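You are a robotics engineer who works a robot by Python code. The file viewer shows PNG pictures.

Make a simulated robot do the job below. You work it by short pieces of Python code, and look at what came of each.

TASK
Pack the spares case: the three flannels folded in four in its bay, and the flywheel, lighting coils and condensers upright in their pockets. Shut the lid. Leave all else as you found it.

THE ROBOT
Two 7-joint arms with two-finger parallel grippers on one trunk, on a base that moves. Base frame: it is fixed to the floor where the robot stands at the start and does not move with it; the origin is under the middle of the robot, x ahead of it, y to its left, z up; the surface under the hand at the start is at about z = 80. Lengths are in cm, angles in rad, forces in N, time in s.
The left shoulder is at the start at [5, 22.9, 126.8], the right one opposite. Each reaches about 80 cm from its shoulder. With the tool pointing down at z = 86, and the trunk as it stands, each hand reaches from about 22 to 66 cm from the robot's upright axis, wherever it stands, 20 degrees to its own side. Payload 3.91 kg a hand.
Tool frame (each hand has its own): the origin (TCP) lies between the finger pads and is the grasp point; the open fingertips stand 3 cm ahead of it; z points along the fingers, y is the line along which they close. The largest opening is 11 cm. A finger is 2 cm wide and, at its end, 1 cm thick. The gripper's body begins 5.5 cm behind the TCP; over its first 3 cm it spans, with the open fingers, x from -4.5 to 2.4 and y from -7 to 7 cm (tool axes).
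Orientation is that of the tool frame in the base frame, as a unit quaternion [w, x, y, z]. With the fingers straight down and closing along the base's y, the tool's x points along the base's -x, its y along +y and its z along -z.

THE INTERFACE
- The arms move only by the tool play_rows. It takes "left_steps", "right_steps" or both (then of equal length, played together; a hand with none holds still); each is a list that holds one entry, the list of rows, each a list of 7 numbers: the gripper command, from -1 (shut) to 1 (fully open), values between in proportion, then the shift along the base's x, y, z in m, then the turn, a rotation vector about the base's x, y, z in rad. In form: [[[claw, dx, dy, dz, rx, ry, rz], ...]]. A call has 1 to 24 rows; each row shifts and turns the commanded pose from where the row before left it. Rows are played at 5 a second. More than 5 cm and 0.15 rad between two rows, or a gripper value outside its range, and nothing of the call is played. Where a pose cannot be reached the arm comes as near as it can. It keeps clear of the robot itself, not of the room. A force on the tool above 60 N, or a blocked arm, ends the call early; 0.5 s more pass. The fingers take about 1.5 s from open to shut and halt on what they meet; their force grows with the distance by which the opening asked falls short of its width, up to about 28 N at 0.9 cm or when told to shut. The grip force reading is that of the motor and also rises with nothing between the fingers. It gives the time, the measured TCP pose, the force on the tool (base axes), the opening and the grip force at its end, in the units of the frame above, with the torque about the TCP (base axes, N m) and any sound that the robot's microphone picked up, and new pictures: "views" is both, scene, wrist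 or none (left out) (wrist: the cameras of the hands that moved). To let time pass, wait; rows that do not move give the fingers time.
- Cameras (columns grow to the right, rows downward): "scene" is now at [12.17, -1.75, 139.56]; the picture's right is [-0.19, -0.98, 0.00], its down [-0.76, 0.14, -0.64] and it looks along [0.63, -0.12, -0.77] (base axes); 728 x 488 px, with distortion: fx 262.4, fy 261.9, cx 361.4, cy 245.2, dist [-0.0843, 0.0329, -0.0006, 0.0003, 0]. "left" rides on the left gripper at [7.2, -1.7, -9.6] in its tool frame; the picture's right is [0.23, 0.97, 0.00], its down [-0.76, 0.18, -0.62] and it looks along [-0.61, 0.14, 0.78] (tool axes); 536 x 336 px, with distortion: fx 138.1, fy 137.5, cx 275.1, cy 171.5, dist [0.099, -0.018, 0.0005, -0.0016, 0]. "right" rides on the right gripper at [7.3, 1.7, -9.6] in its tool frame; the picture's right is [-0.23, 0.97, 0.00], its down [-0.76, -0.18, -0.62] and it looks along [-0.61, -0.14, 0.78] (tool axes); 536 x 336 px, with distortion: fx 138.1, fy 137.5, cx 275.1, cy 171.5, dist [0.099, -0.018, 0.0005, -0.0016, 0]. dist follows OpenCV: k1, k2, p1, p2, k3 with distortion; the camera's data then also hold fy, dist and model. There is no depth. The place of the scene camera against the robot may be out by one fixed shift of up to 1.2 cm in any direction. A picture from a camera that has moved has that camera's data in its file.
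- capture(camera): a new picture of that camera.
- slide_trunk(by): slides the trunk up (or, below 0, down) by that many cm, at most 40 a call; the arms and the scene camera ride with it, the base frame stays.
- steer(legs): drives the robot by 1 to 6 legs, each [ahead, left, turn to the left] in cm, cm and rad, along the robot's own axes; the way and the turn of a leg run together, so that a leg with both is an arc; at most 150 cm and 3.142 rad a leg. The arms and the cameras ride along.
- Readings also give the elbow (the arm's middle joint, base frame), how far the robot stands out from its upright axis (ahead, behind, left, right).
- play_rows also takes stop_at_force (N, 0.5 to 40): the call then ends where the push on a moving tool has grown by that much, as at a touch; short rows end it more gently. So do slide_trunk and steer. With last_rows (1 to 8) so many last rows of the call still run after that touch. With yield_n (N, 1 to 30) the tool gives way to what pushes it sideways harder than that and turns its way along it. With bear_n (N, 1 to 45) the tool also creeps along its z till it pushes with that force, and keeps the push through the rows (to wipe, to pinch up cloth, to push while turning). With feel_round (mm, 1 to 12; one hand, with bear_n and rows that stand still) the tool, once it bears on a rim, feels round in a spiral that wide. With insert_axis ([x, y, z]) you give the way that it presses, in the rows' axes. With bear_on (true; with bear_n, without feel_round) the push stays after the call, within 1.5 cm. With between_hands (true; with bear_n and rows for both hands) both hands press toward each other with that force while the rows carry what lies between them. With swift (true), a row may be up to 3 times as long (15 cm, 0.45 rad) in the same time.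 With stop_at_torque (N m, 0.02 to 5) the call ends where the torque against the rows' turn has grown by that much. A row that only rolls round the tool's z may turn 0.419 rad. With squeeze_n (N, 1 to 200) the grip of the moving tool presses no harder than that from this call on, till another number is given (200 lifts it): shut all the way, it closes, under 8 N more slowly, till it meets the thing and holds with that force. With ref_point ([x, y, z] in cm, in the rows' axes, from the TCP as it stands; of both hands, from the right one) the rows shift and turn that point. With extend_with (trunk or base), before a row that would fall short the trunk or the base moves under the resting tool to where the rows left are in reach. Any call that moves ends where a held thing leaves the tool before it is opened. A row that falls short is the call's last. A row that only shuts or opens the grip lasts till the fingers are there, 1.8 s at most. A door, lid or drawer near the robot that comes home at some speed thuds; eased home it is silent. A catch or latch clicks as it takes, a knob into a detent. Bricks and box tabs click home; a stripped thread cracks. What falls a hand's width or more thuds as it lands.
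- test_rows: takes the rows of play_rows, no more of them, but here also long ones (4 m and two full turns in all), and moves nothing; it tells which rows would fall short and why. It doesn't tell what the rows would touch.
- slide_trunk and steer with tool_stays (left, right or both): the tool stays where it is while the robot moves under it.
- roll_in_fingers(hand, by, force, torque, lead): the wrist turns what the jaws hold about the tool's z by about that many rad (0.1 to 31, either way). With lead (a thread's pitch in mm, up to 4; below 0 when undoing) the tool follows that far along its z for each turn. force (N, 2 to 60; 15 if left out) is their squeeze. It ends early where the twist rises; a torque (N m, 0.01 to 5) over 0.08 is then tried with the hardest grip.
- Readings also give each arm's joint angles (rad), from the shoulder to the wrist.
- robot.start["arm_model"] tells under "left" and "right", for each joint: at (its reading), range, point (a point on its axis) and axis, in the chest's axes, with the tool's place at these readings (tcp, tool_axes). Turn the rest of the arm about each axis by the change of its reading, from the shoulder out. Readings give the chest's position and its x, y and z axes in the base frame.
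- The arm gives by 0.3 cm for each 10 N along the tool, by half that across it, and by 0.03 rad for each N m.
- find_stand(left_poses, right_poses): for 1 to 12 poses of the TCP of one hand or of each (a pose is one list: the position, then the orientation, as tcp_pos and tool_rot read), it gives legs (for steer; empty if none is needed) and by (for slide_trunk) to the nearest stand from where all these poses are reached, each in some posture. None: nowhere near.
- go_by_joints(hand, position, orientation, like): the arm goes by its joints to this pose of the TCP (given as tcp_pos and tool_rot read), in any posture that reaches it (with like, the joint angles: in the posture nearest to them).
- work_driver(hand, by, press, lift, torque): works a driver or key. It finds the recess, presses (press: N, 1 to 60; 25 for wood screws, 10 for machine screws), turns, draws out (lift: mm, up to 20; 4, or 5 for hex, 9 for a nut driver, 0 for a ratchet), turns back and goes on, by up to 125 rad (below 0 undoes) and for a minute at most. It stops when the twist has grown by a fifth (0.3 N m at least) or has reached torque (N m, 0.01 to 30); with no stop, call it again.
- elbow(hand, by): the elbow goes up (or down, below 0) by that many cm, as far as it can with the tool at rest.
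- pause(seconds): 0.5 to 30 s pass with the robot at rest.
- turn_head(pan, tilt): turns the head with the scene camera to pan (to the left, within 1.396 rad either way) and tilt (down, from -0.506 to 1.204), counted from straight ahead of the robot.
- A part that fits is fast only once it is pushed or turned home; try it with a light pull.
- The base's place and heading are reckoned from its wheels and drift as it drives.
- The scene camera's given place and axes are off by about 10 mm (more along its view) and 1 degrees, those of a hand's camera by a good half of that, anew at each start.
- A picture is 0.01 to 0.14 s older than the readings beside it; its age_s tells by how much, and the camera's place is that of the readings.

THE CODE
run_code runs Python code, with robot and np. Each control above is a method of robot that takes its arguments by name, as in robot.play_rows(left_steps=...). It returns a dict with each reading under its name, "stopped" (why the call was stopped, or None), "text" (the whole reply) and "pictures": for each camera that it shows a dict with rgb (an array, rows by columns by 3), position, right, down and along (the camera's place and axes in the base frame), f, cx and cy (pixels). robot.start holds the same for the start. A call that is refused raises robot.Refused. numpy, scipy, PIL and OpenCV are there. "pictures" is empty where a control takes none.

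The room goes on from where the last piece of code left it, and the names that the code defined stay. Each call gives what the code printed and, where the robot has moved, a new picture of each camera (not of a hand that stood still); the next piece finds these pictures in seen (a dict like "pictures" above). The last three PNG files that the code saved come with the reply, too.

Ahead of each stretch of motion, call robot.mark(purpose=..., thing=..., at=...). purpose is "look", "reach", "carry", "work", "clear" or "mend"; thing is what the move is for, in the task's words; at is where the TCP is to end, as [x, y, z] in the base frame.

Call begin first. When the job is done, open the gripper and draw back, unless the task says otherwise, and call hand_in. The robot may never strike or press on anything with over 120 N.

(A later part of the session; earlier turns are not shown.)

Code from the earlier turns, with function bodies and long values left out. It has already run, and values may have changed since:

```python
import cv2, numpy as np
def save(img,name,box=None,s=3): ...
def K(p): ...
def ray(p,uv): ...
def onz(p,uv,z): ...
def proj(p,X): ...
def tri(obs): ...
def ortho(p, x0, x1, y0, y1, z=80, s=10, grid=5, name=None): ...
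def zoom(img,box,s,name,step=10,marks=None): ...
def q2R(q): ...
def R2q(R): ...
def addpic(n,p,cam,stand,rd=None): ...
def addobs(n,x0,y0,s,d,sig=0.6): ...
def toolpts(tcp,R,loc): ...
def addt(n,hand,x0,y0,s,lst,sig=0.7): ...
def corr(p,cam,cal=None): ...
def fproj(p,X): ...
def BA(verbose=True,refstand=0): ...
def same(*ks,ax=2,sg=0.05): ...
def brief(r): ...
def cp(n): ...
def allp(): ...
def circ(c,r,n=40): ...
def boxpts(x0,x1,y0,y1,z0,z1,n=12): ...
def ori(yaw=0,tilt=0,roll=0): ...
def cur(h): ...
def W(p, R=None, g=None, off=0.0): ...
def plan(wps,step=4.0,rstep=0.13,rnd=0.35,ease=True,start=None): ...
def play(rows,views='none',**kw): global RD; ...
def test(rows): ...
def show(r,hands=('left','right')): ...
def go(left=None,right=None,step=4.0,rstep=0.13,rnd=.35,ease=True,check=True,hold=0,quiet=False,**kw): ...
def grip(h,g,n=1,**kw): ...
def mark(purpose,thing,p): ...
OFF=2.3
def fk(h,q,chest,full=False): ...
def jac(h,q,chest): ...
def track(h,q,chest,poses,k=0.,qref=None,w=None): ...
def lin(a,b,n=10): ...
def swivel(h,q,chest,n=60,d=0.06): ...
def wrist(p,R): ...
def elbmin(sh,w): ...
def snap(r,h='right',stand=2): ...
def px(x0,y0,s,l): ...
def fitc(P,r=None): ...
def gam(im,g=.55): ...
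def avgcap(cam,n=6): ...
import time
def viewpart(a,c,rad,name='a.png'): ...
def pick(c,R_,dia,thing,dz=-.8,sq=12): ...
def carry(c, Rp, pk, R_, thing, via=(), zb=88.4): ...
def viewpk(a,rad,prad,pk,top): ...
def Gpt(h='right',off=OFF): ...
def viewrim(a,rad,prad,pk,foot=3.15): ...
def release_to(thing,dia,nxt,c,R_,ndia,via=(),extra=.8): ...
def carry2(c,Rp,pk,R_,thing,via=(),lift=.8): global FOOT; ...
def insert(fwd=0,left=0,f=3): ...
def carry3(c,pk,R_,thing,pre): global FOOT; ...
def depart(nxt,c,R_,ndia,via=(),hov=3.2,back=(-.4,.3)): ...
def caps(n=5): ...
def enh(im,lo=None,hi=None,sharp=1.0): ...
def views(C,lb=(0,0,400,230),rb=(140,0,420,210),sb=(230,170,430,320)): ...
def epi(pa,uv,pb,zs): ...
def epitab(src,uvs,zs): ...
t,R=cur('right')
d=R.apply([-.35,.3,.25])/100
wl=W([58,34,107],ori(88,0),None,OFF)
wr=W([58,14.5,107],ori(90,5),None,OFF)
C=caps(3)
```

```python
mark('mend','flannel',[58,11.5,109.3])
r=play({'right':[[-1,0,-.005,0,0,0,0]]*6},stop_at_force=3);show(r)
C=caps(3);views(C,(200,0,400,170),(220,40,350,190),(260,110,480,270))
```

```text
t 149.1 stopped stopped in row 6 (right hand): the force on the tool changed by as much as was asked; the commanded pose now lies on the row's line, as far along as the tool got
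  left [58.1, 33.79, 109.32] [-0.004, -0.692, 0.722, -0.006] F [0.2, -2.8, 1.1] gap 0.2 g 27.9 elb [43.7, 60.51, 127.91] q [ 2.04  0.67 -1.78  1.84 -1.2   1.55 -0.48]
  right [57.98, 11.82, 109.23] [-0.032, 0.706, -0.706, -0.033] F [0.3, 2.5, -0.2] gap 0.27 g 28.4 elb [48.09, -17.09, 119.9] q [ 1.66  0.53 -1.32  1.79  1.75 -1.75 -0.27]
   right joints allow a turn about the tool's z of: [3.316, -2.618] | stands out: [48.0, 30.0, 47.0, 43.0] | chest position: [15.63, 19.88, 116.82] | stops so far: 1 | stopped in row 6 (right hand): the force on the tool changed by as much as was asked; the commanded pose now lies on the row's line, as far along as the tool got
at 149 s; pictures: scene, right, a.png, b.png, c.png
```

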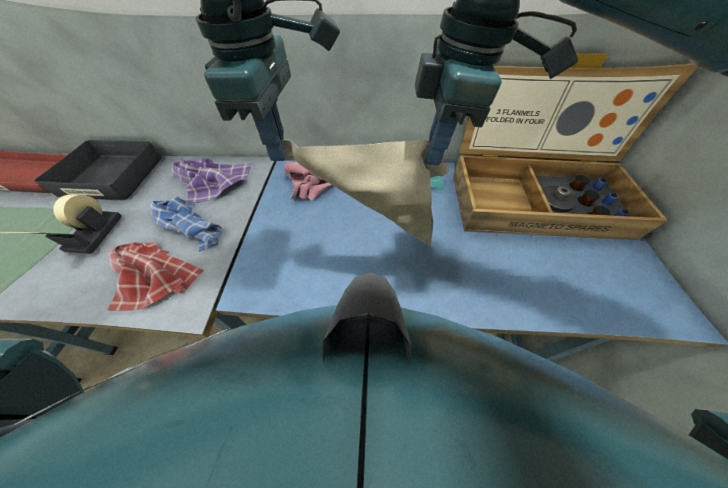

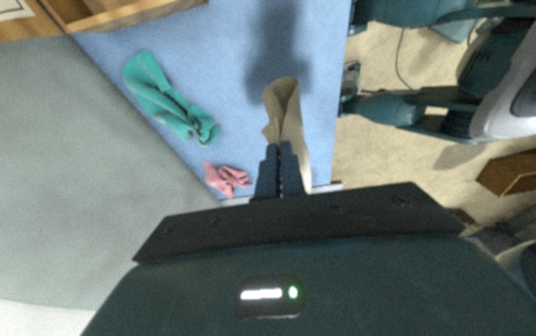

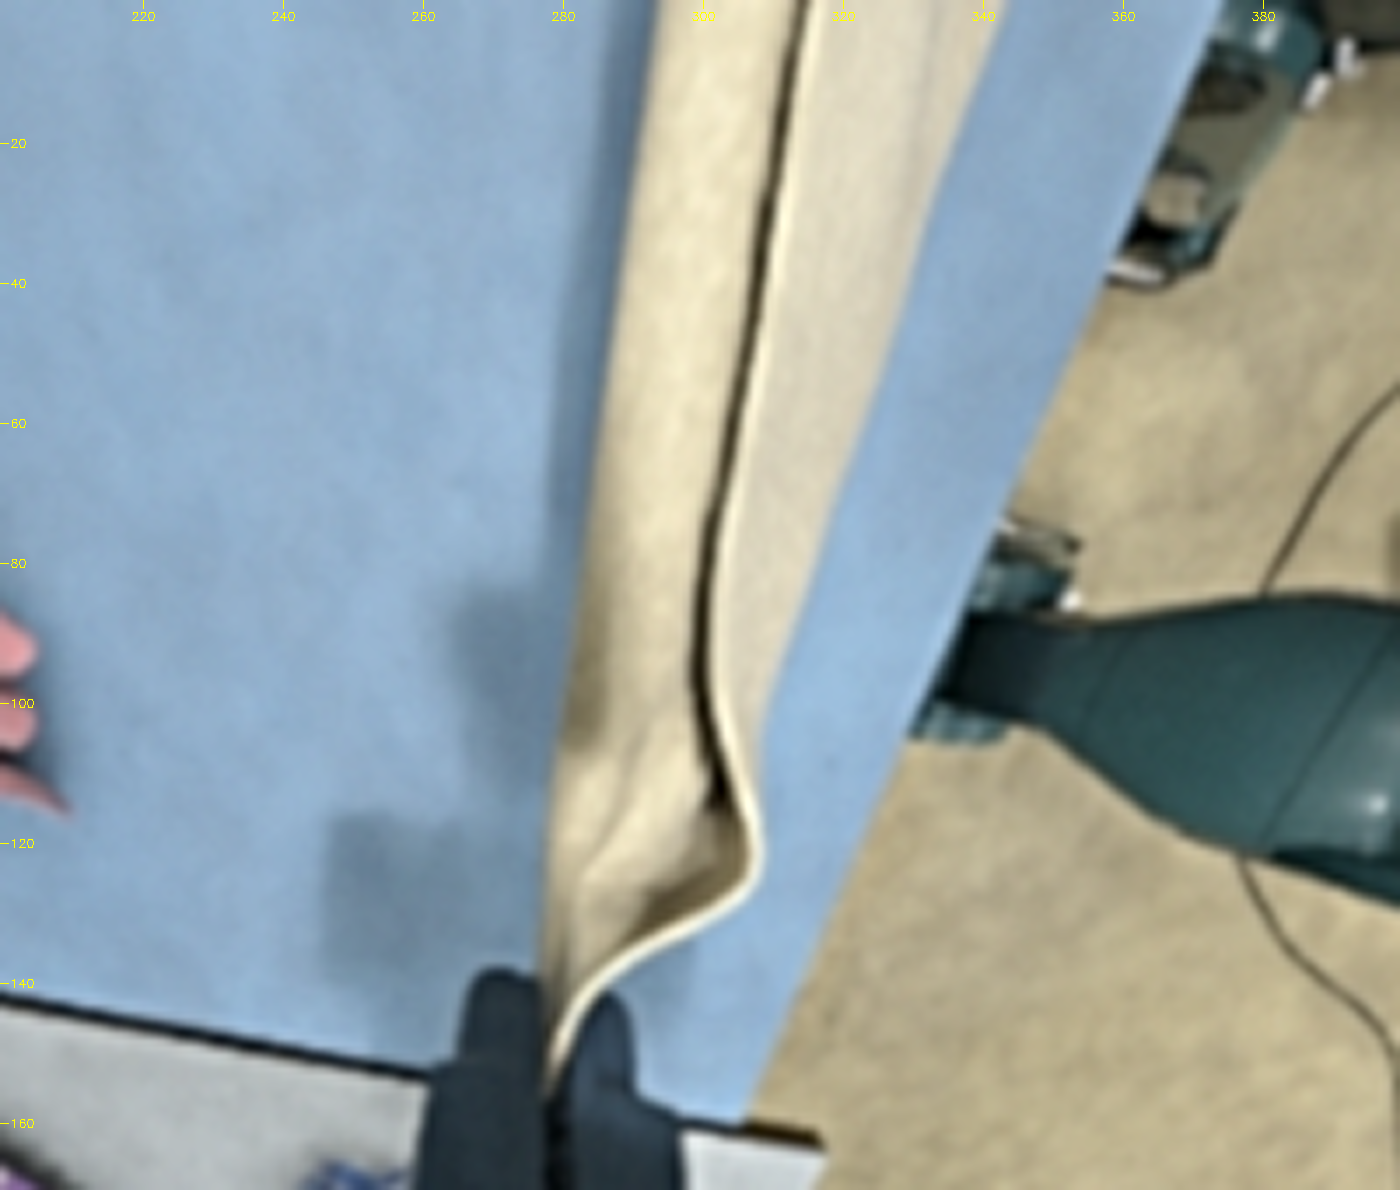

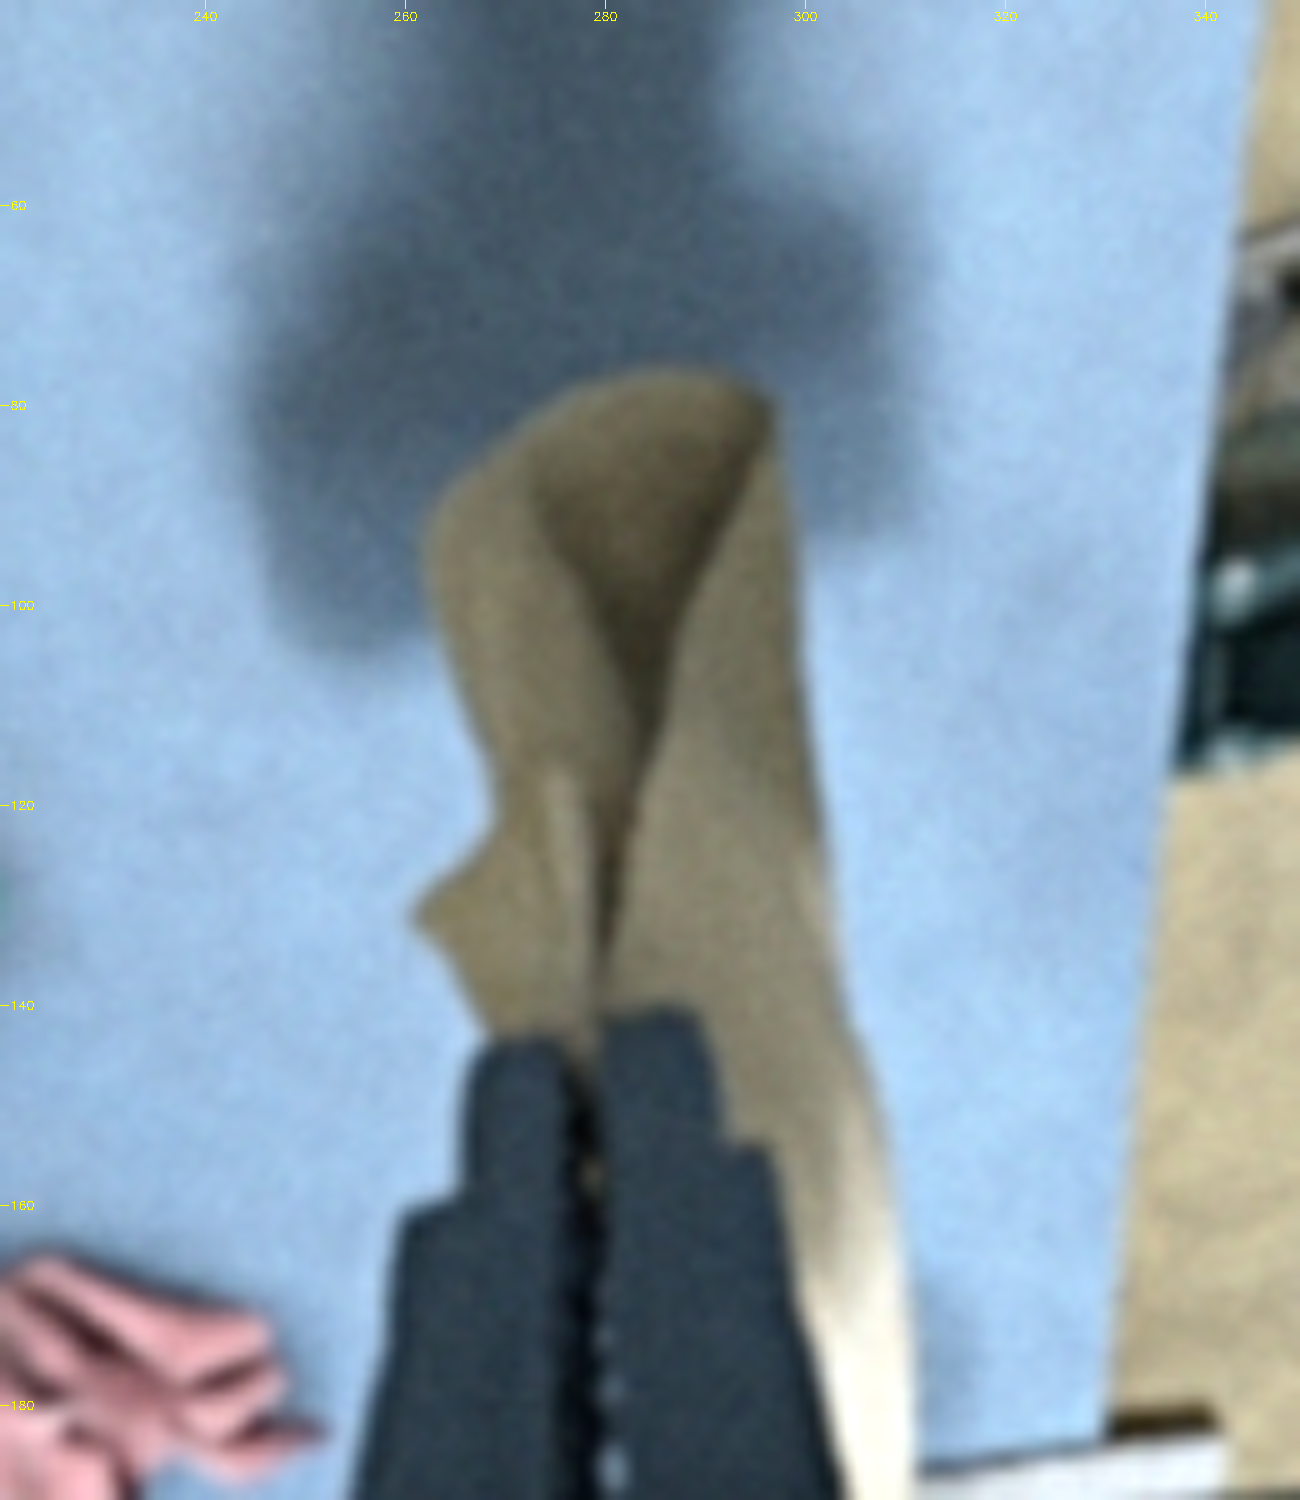

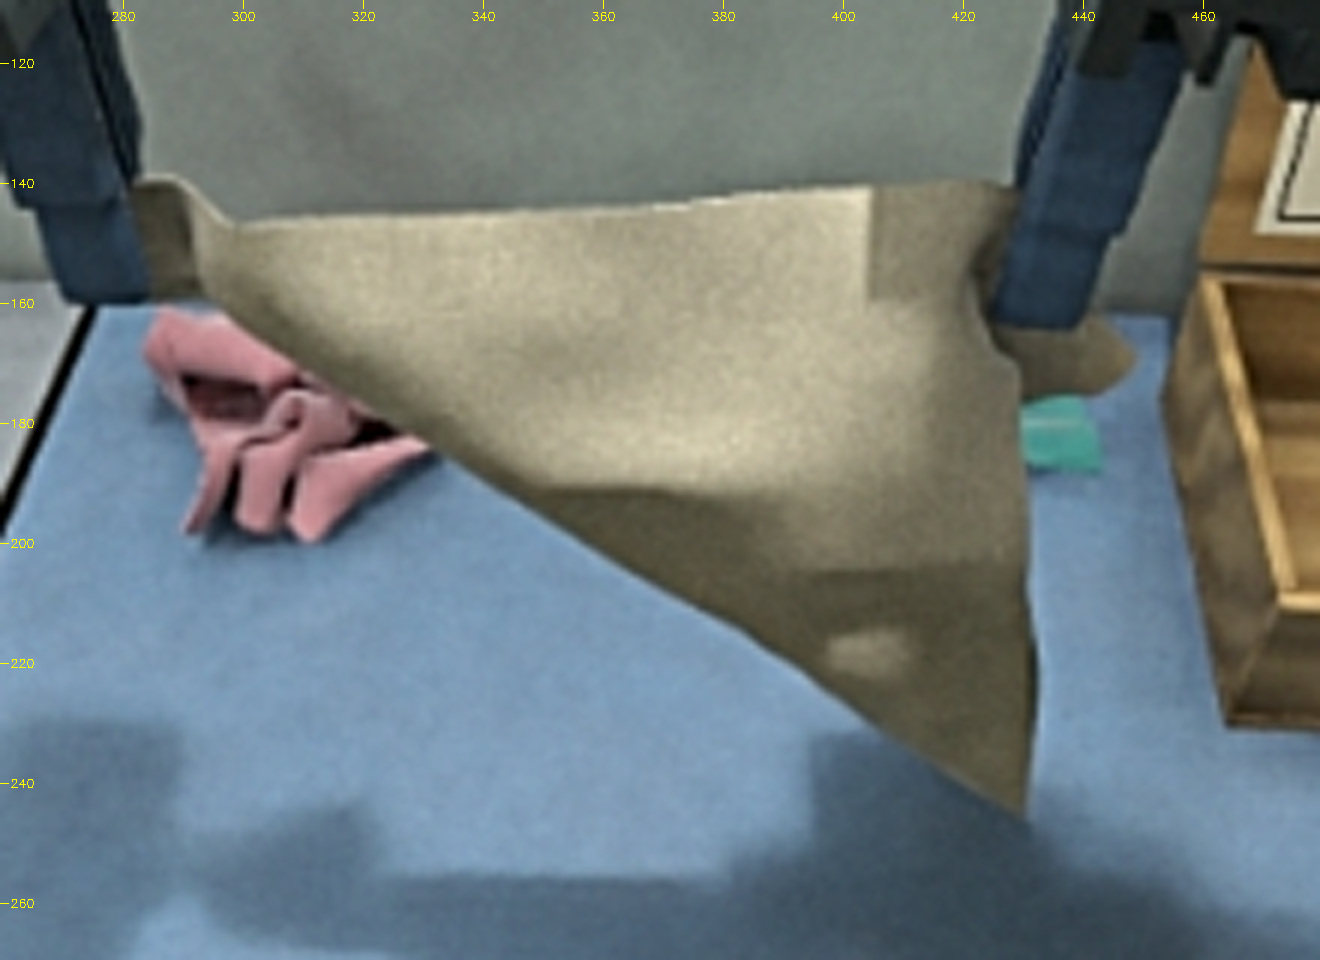

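```python
tip=Gpt('right',2.8)
w=W(tip+[0,.15,0],ori(90,50),None,2.8);mark('mend','flannel',w[0])
r=go(right=[w],rstep=.13);show(r,['left'])
for i in range(4):
    r=play({'right':[[-1,0,-.002,0,0,0,0],[-1,0,0,0,0,0,0]]},squeeze_n=2.0)
    print(r['stopped'],r['right_finger_gap'],r['right_gripper_force'],r['left_ft_force'],r['right_ft_force'])
    if r['stopped'] or r['left_ft_force'][1]>-.6: break
C=caps(2);views(C,(200,0,400,170),(220,40,350,190),(240,110,480,290))
```

```text
t 151.2 stopped None
  right [57.91, 10.23, 108.2] [-0.299, 0.643, -0.639, -0.297] F [-0.8, 4.5, -1.7] gap 0.27 g 27.7 elb [39.99, -26.58, 111.19] q [ 1.25  0.92 -1.04  1.95  1.97 -1.16 -0.63]
   right joints allow a turn about the tool's z of: [4.189, -2.443] | stands out: [48.0, 30.0, 47.0, 54.0] | chest position: [15.62, 19.87, 116.73] | stops so far: 1
t 151.2 stopped None
  left [58.08, 33.7, 109.34] [-0.006, -0.692, 0.722, -0.008] F [0.4, -6.4, 1.3] gap 0.2 g 28.3 elb [43.61, 60.51, 127.8] q [ 2.04  0.67 -1.78  1.84 -1.19  1.54 -0.48]
   right joints allow a turn about the tool's z of: [4.189, -2.443] | stands out: [48.0, 30.0, 47.0, 54.0] | chest position: [15.62, 19.87, 116.73] | stops so far: 1
None 0.32 2.2 [0.3, -1.9, 1.1] [-0.5, -0.1, -1.1]
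None 0.31 2.1 [0.3, -1.9, 0.9] [-0.7, -0.4, -1.2]
None 0.31 1.9 [0.3, -1.5, 1.0] [-0.4, -0.3, -1.1]
None 0.29 2.0 [0.2, -1.4, 0.9] [-0.3, -0.3, -1.2]
at 155 s; pictures: scene, right, a.png, b.png, c.png
```

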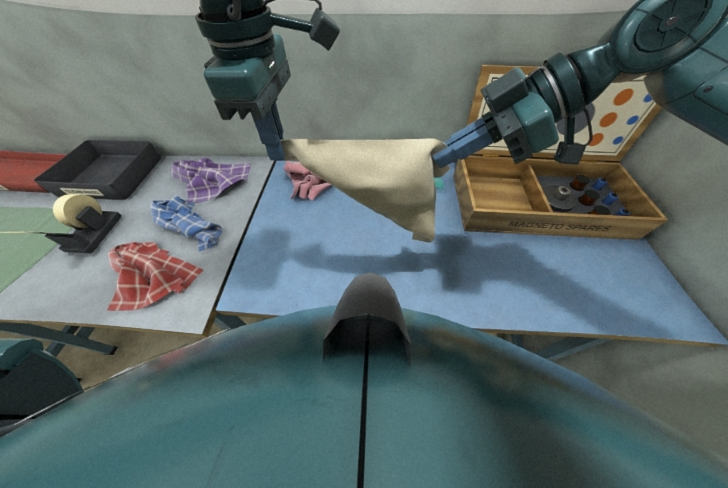

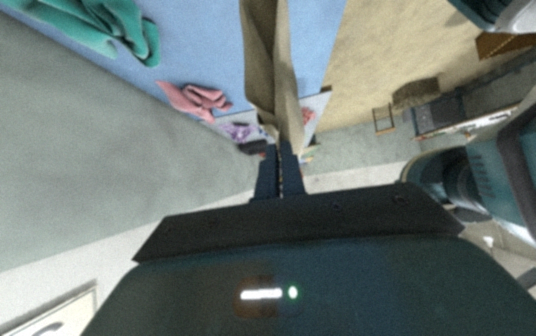

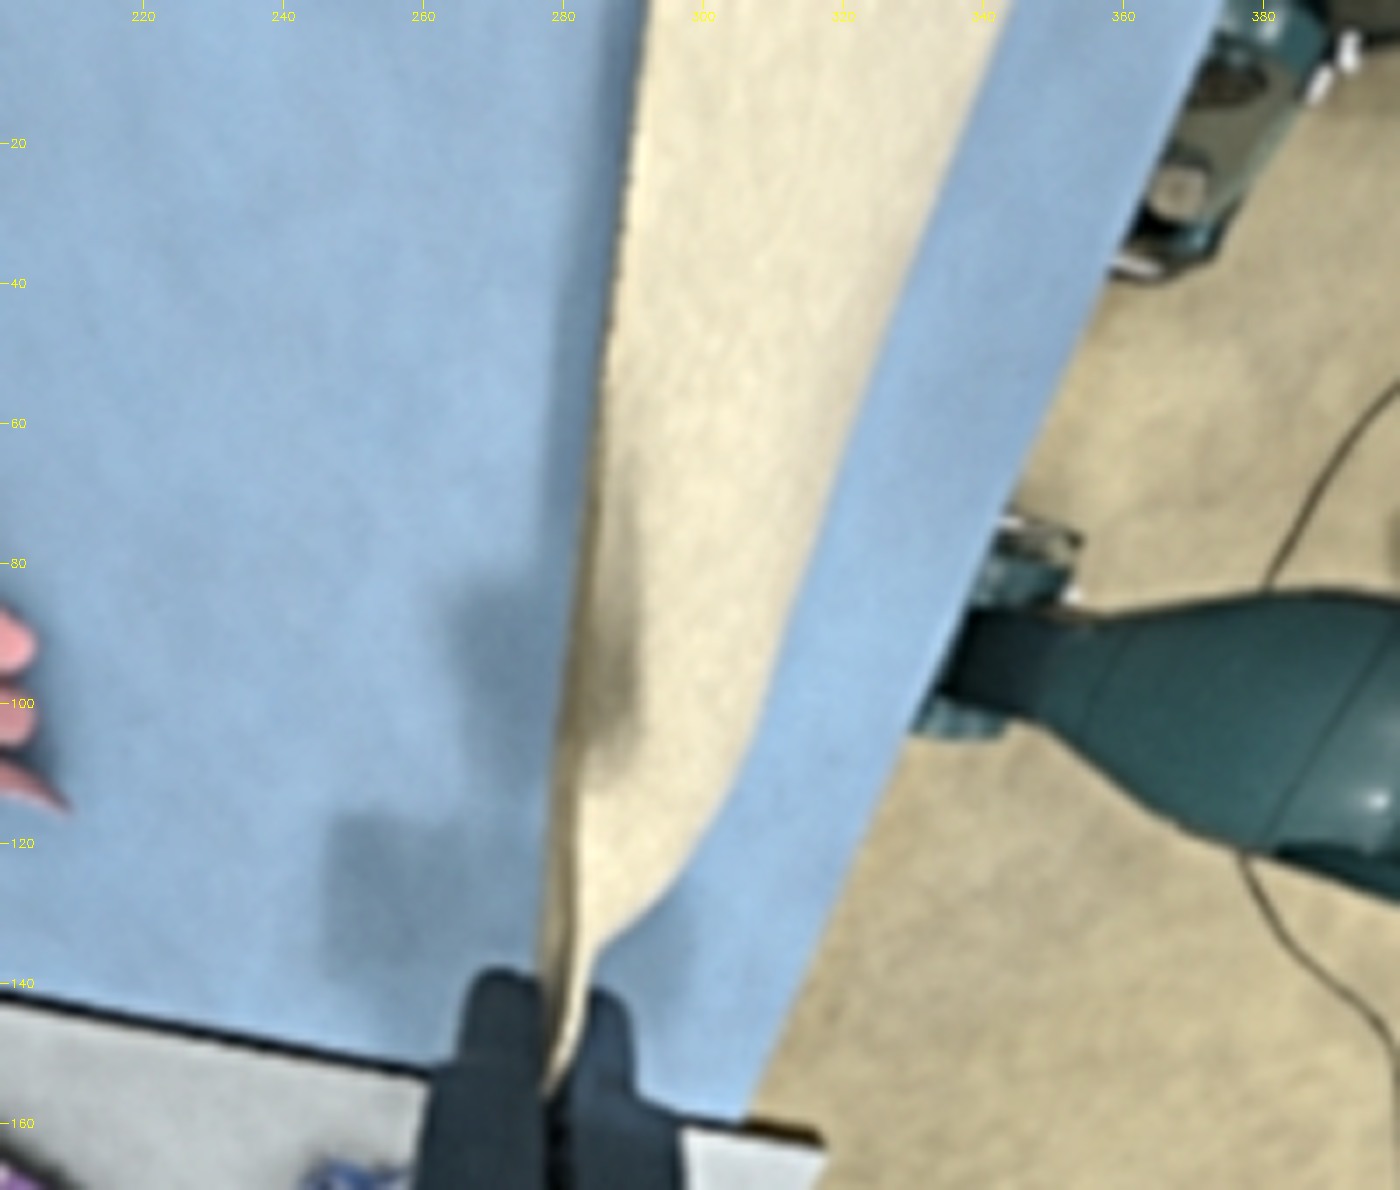

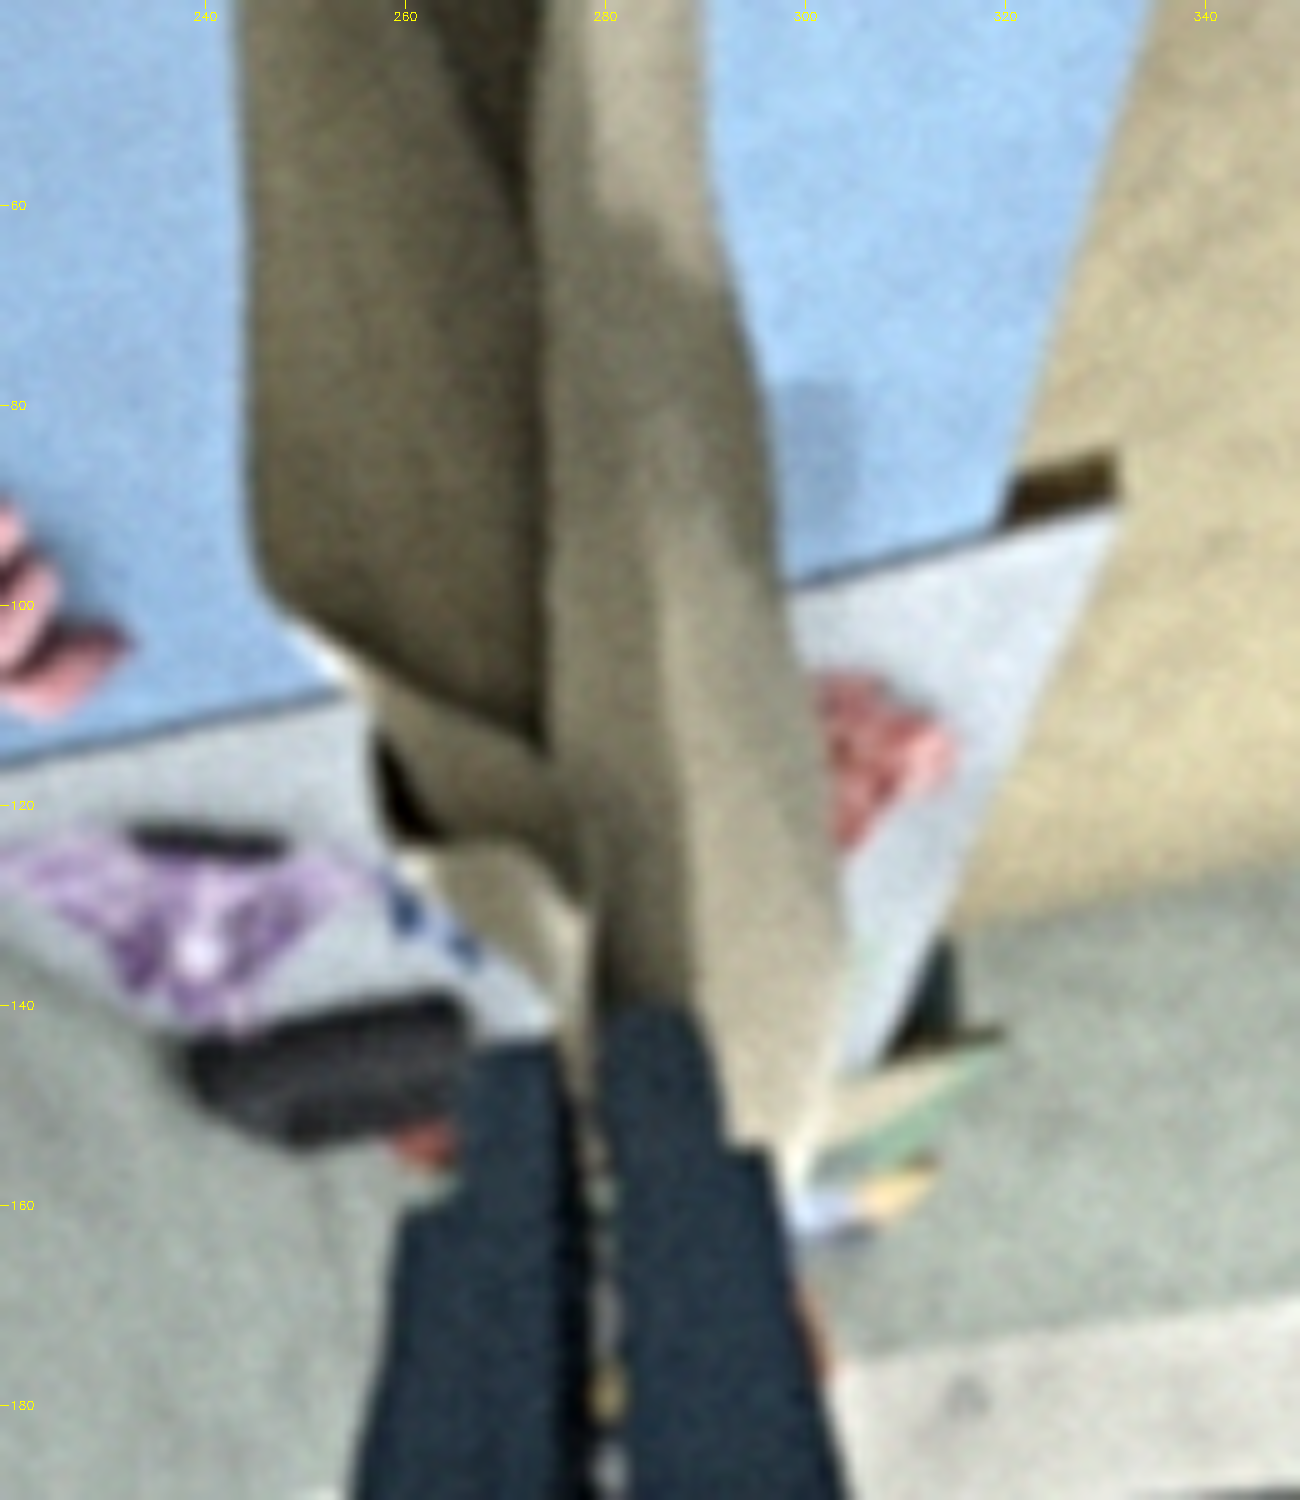

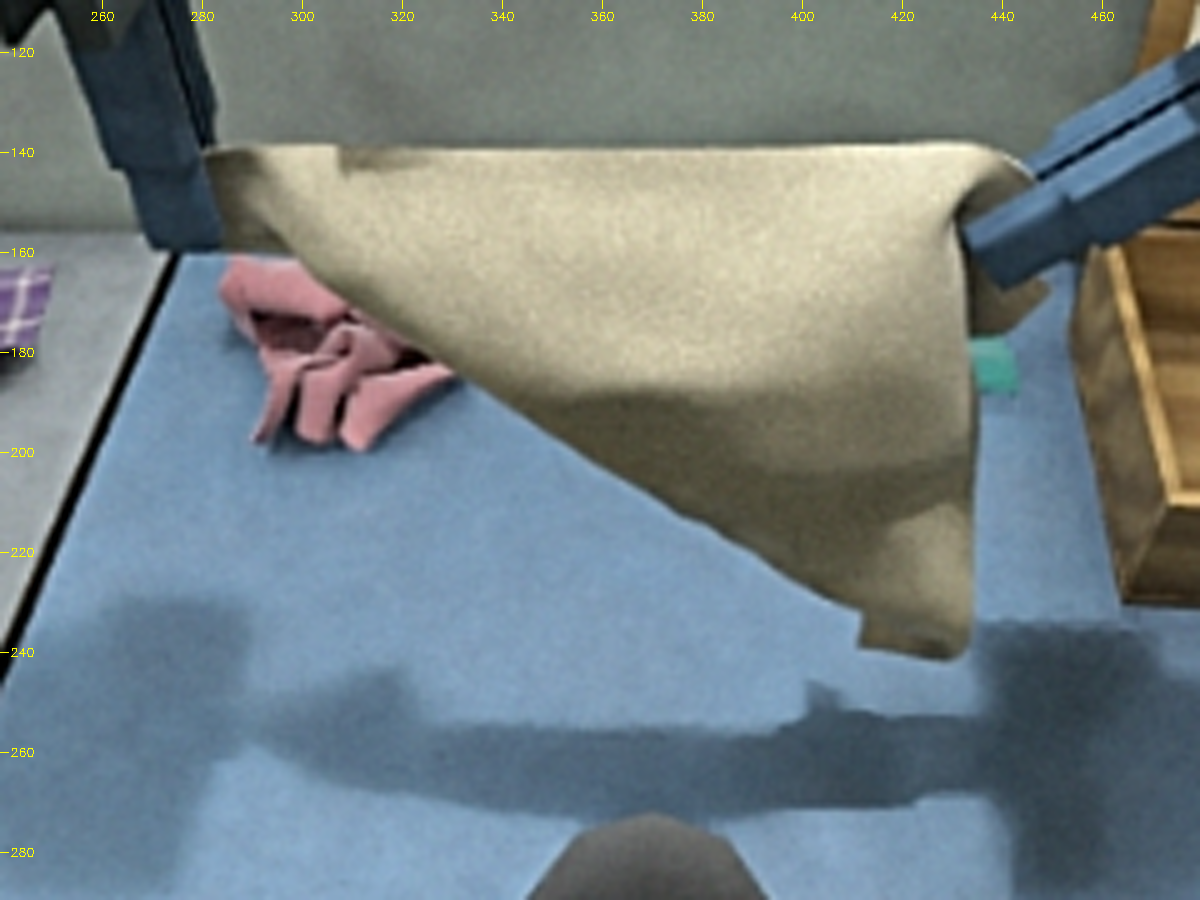

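```python
wl=W([62,34,112],ori(-5,-3),None,3);wr=W([55.3,31.2,93.7],ori(70,50),None,3)
mark('mend','flannel',wr[0])
r=go(left=[W([60,35,110],ori(40,0),None,OFF),wl],right=[W([57,22,100],ori(80,50),None,OFF),wr],step=2.8,rstep=.13,squeeze_n=200)
r=grip('right',2.8,n=4)
time.sleep(1)
C=caps(3);views(C,(200,30,340,150),(220,100,340,205),(250,150,380,260))
```

```text
t 157.7 stopped None
  left [62.15, 33.96, 114.99] [-0.024, 0.043, 0.999, 0.002] F [-0.2, 0.1, -0.5] gap 0.2 g 28.0 elb [45.9, 57.59, 127.2] q [ 1.96  0.56 -1.58  1.54 -1.2   1.81 -2.21]
  right [54.49, 28.97, 95.6] [0.345, -0.519, 0.744, 0.243] F [-1.2, -2.3, -0.5] gap 0.22 g 28.0 elb [46.1, -14.19, 102.98] q [ 1.06  0.43 -1.36  2.04  0.87 -0.93  0.36]
   left joints allow a turn about the tool's z of: [0.698, -5.585] | right joints allow a turn about the tool's z of: [3.316, -5.934] | stands out: [52.0, 30.0, 44.0, 40.0] | chest position: [15.62, 19.88, 116.82] | stops so far: 1
t 159.2 stopped None
  right [54.49, 28.98, 95.59] [0.345, -0.52, 0.743, 0.243] F [-1.3, -2.6, -1.5] gap 2.81 g 0.0 elb [46.1, -14.19, 102.98] q [ 1.06  0.43 -1.36  2.04  0.87 -0.93  0.36]
   right joints allow a turn about the tool's z of: [3.316, -5.934] | stands out: [52.0, 30.0, 44.0, 40.0] | chest position: [15.61, 19.88, 116.82] | stops so far: 1
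at 160 s; pictures: scene, right, left, a.png, b.png, c.png
```

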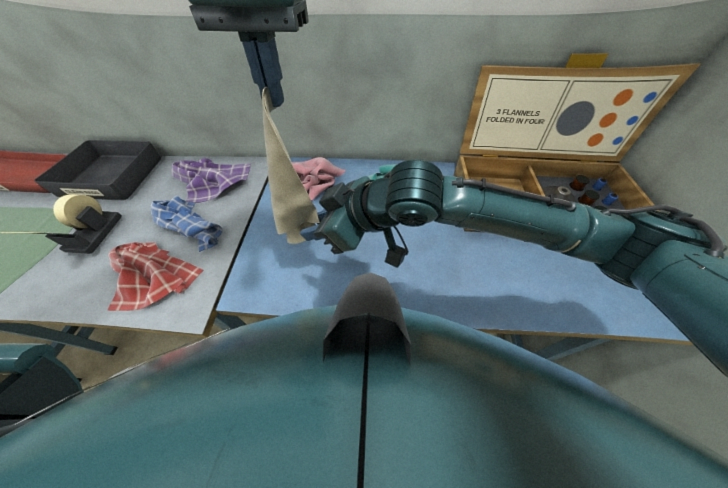

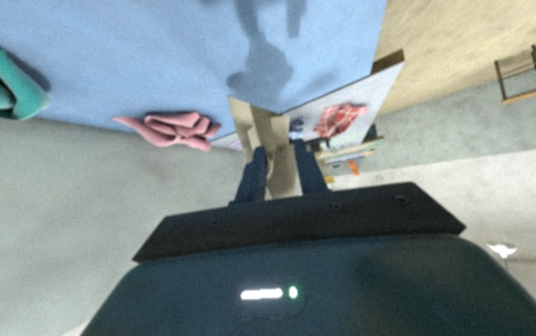

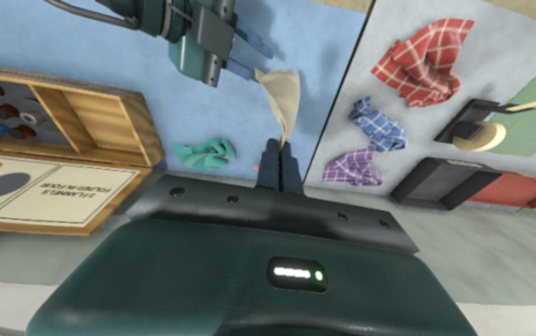

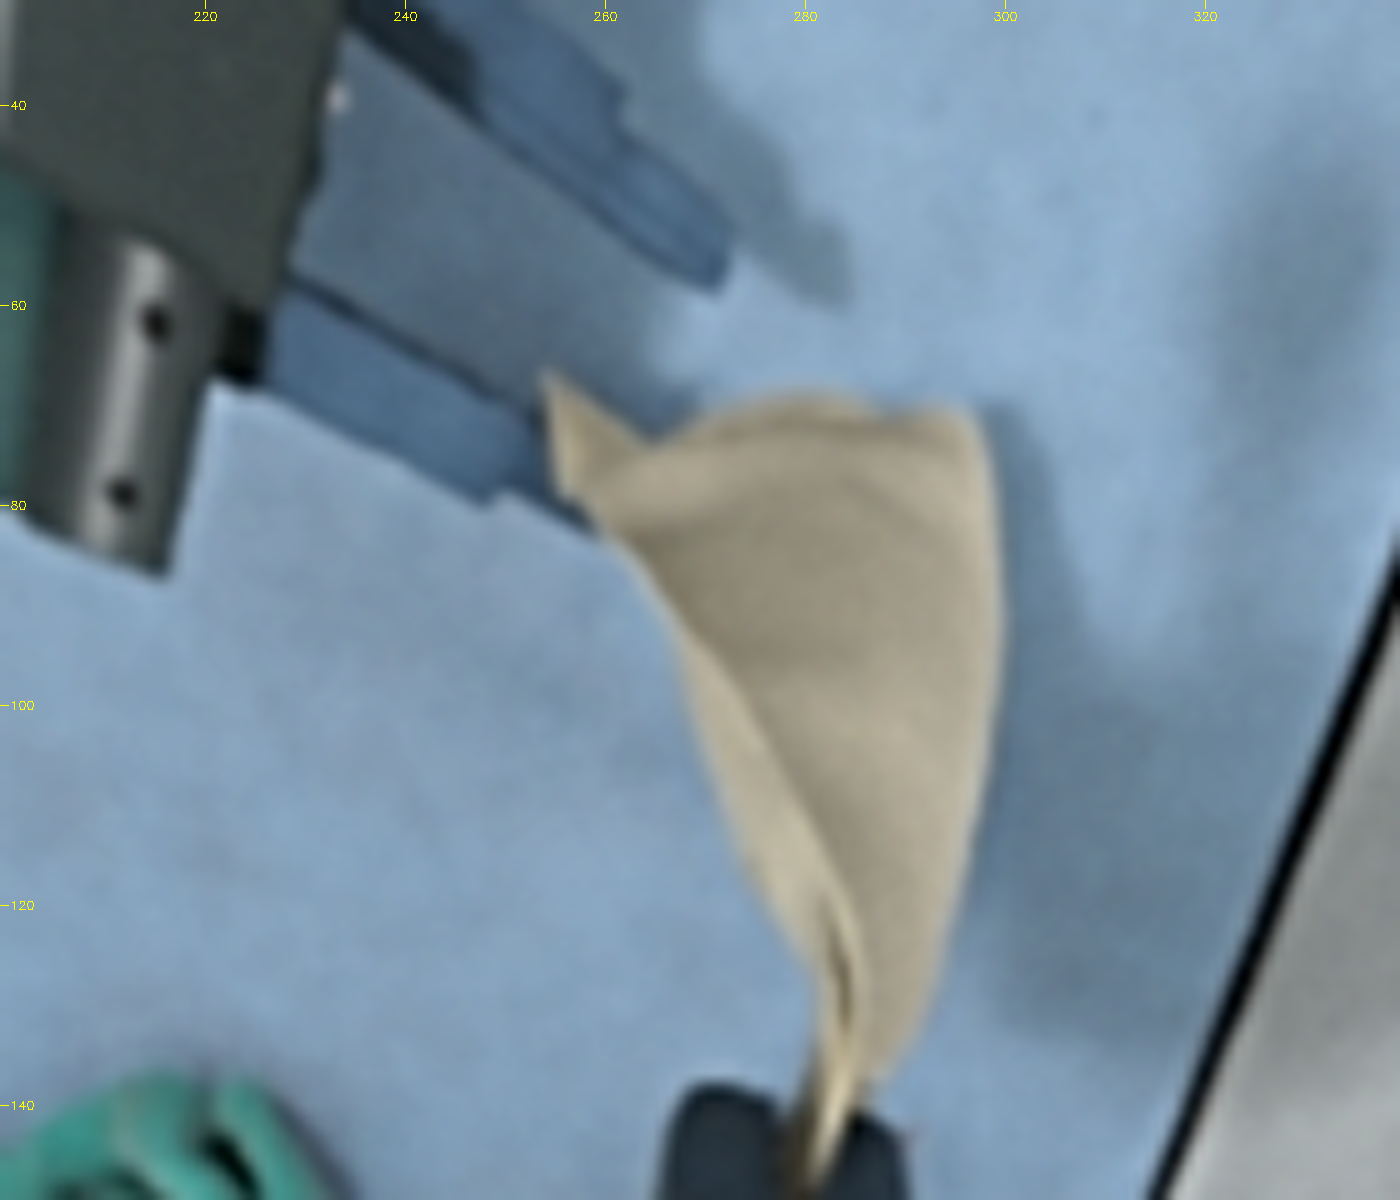

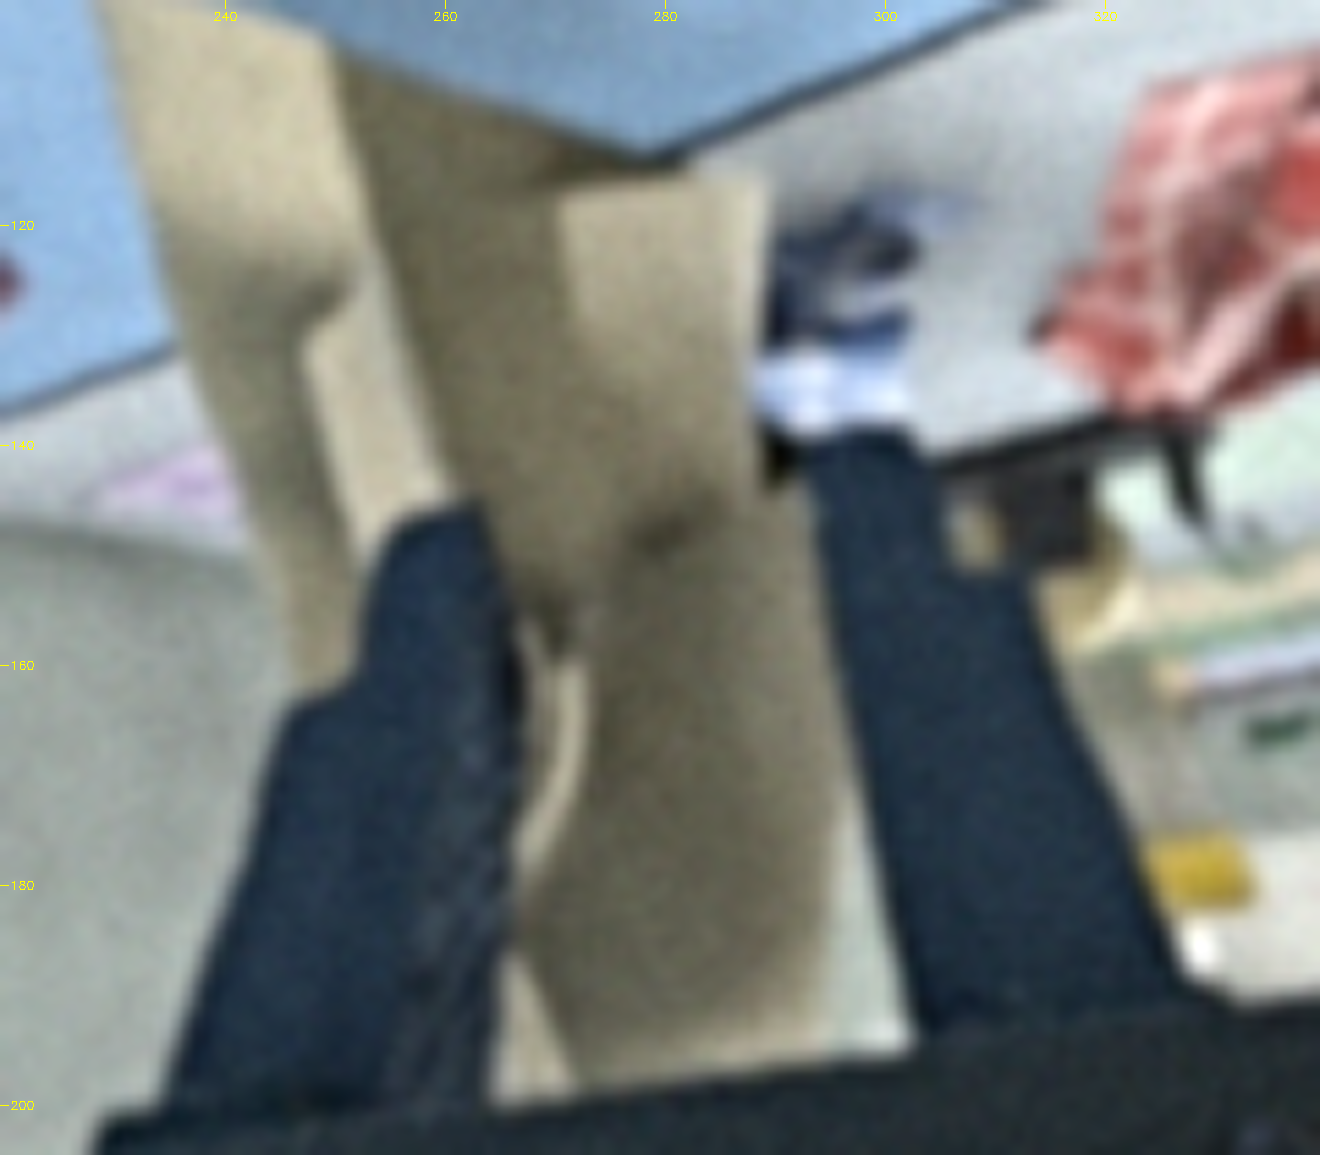

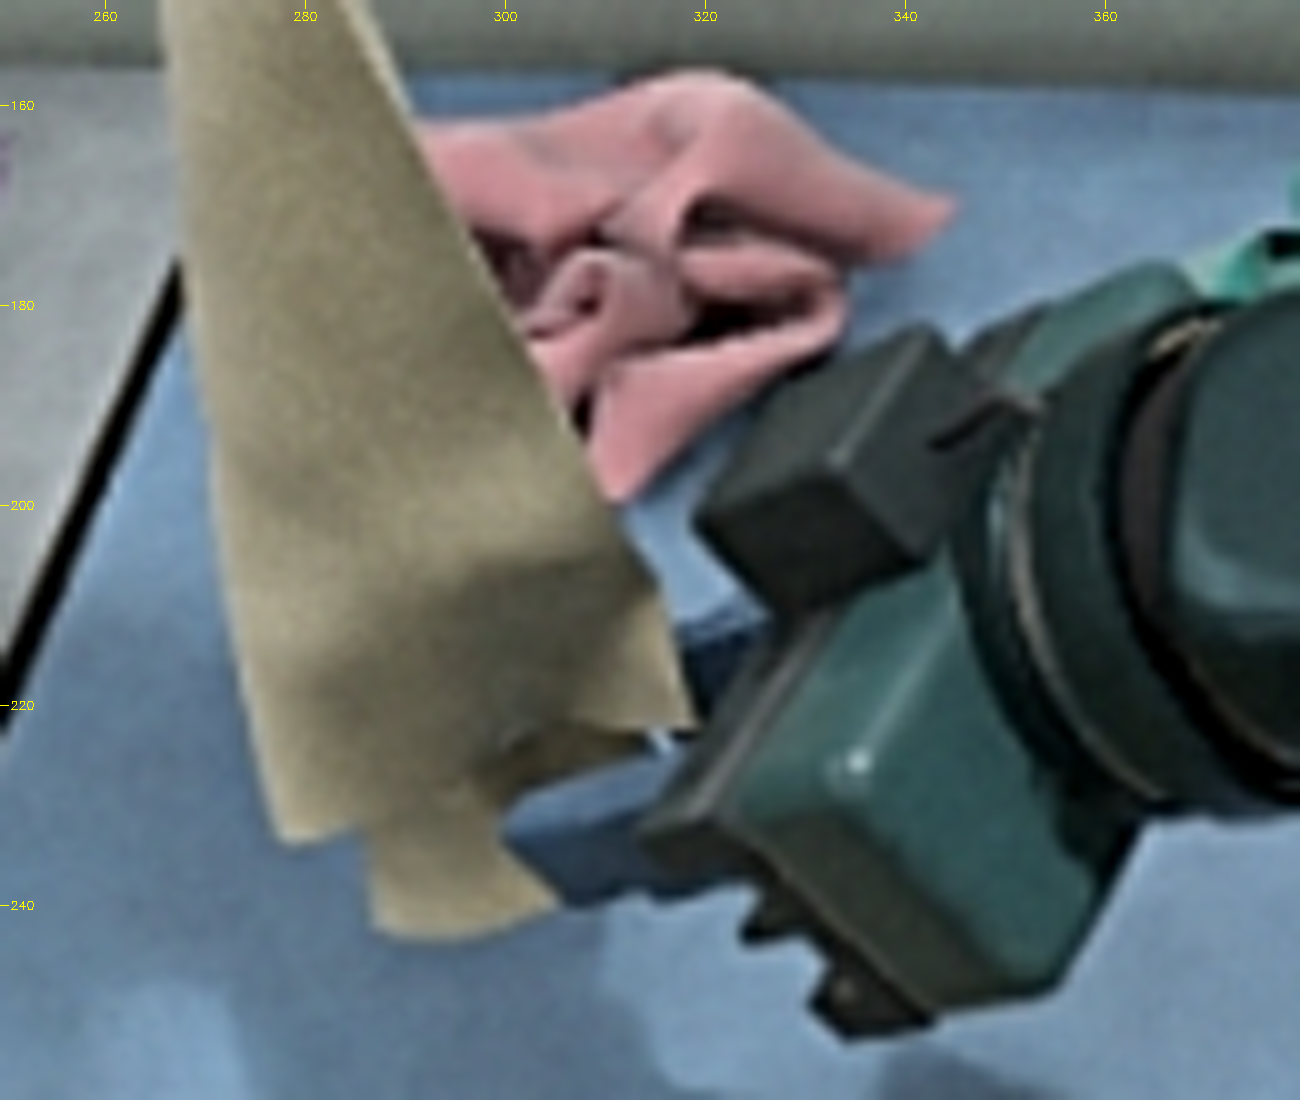

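```python
def intool(X,h='right'): t,R=cur(h);return R.inv().apply(np.array(X)-t)
K1,e=tri([(C['left'],(254,66.7)),(C['scene'],(319,222.2))]);print(K1,e,intool(K1),fproj(C['right'],K1))
K1b,e=tri([(C['left'],(255.5,79)),(C['scene'],(315,208))]);print(K1b,e,intool(K1b))
K1c,e=tri([(C['left'],(265,74)),(C['scene'],(306,222))]);print(K1c,e,intool(K1c))
```

```text
[56.028 29.351 94.203] [0.12367945936676544, 0.12367945936676902] [ 0.496 -1.322  1.56 ] [[264.117 155.594]]
[57.524 29.931 96.207] [0.16475105676426002, 0.1647510567642411] [-1.72  -2.525  1.075]
[56.603 31.572 93.652] [0.4274700942913808, 0.4274700942913954] [-0.553 -1.105  3.662]
at 160 s; pictures: none, as the robot has not moved
```

```python
t,R=cur('right');d=R.apply([-.15,-.4,0])/100
r=play({'right':[[2.0/5.5-1,*d,0,0,0],[1.3/5.5-1,*d,0,0,0],[-1,*(R.apply([0,-.35,0])/100),0,0,0]]},squeeze_n=200);r=grip('right',0)
Cg=caps(2);zoom(enh(gam(Cg['right']['rgb'],.8)),(220,100,340,205),8,'g.png',20)
assert .1<r['right_finger_gap']<.3
wl=W([58,35,108],ori(88,0),None,OFF);wr=W([58,13.3,108],ori(90,15),None,OFF)
mark('work','flannel',wr[0])
r=go(left=[W([60,35,110.5],ori(40,0),None,OFF),wl],right=[W([57,20,100.5],ori(80,35),None,OFF),wr],step=2.8,rstep=.13,hold=3)
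C=caps(2)
zoom(enh(C['scene']['rgb'],sharp=.5),(240,100,500,300),5,'a.png',20);zoom(enh(C['left']['rgb'],sharp=.5),(180,0,400,170),5,'b.png',20);
```

```text
t 161.5 stopped None
  right [55.65, 28.76, 95.86] [0.345, -0.519, 0.744, 0.242] F [-1.6, -2.4, -1.4] gap 0.2 g 28.5 elb [46.31, -14.3, 103.39] q [ 1.08  0.43 -1.35  2.    0.91 -0.92  0.33]
   right joints allow a turn about the tool's z of: [3.316, -5.934] | stands out: [52.0, 30.0, 44.0, 40.0] | chest position: [15.62, 19.88, 116.82] | stops so far: 1
t 165.9 stopped None
  left [58.0, 35.05, 110.3] [-0.001, -0.693, 0.72, -0.003] F [0.0, 0.1, 0.8] gap 0.2 g 27.8 elb [43.0, 61.21, 128.11] q [ 2.05  0.7  -1.77  1.84 -1.19  1.58 -0.5 ]
  right [58.02, 12.75, 110.2] [0.093, -0.701, 0.701, 0.093] F [0.1, -0.6, -0.5] gap 0.18 g 28.0 elb [47.51, -18.5, 118.5] q [ 1.61  0.58 -1.24  1.82  1.77 -1.65 -0.29]
   left joints allow a turn about the tool's z of: [2.443, -3.84] | right joints allow a turn about the tool's z of: [3.316, -2.618] | stands out: [48.0, 30.0, 48.0, 45.0] | chest position: [15.62, 19.89, 116.8] | stops so far: 1
at 167 s; pictures: scene, right, left, g.png, a.png, b.png
```

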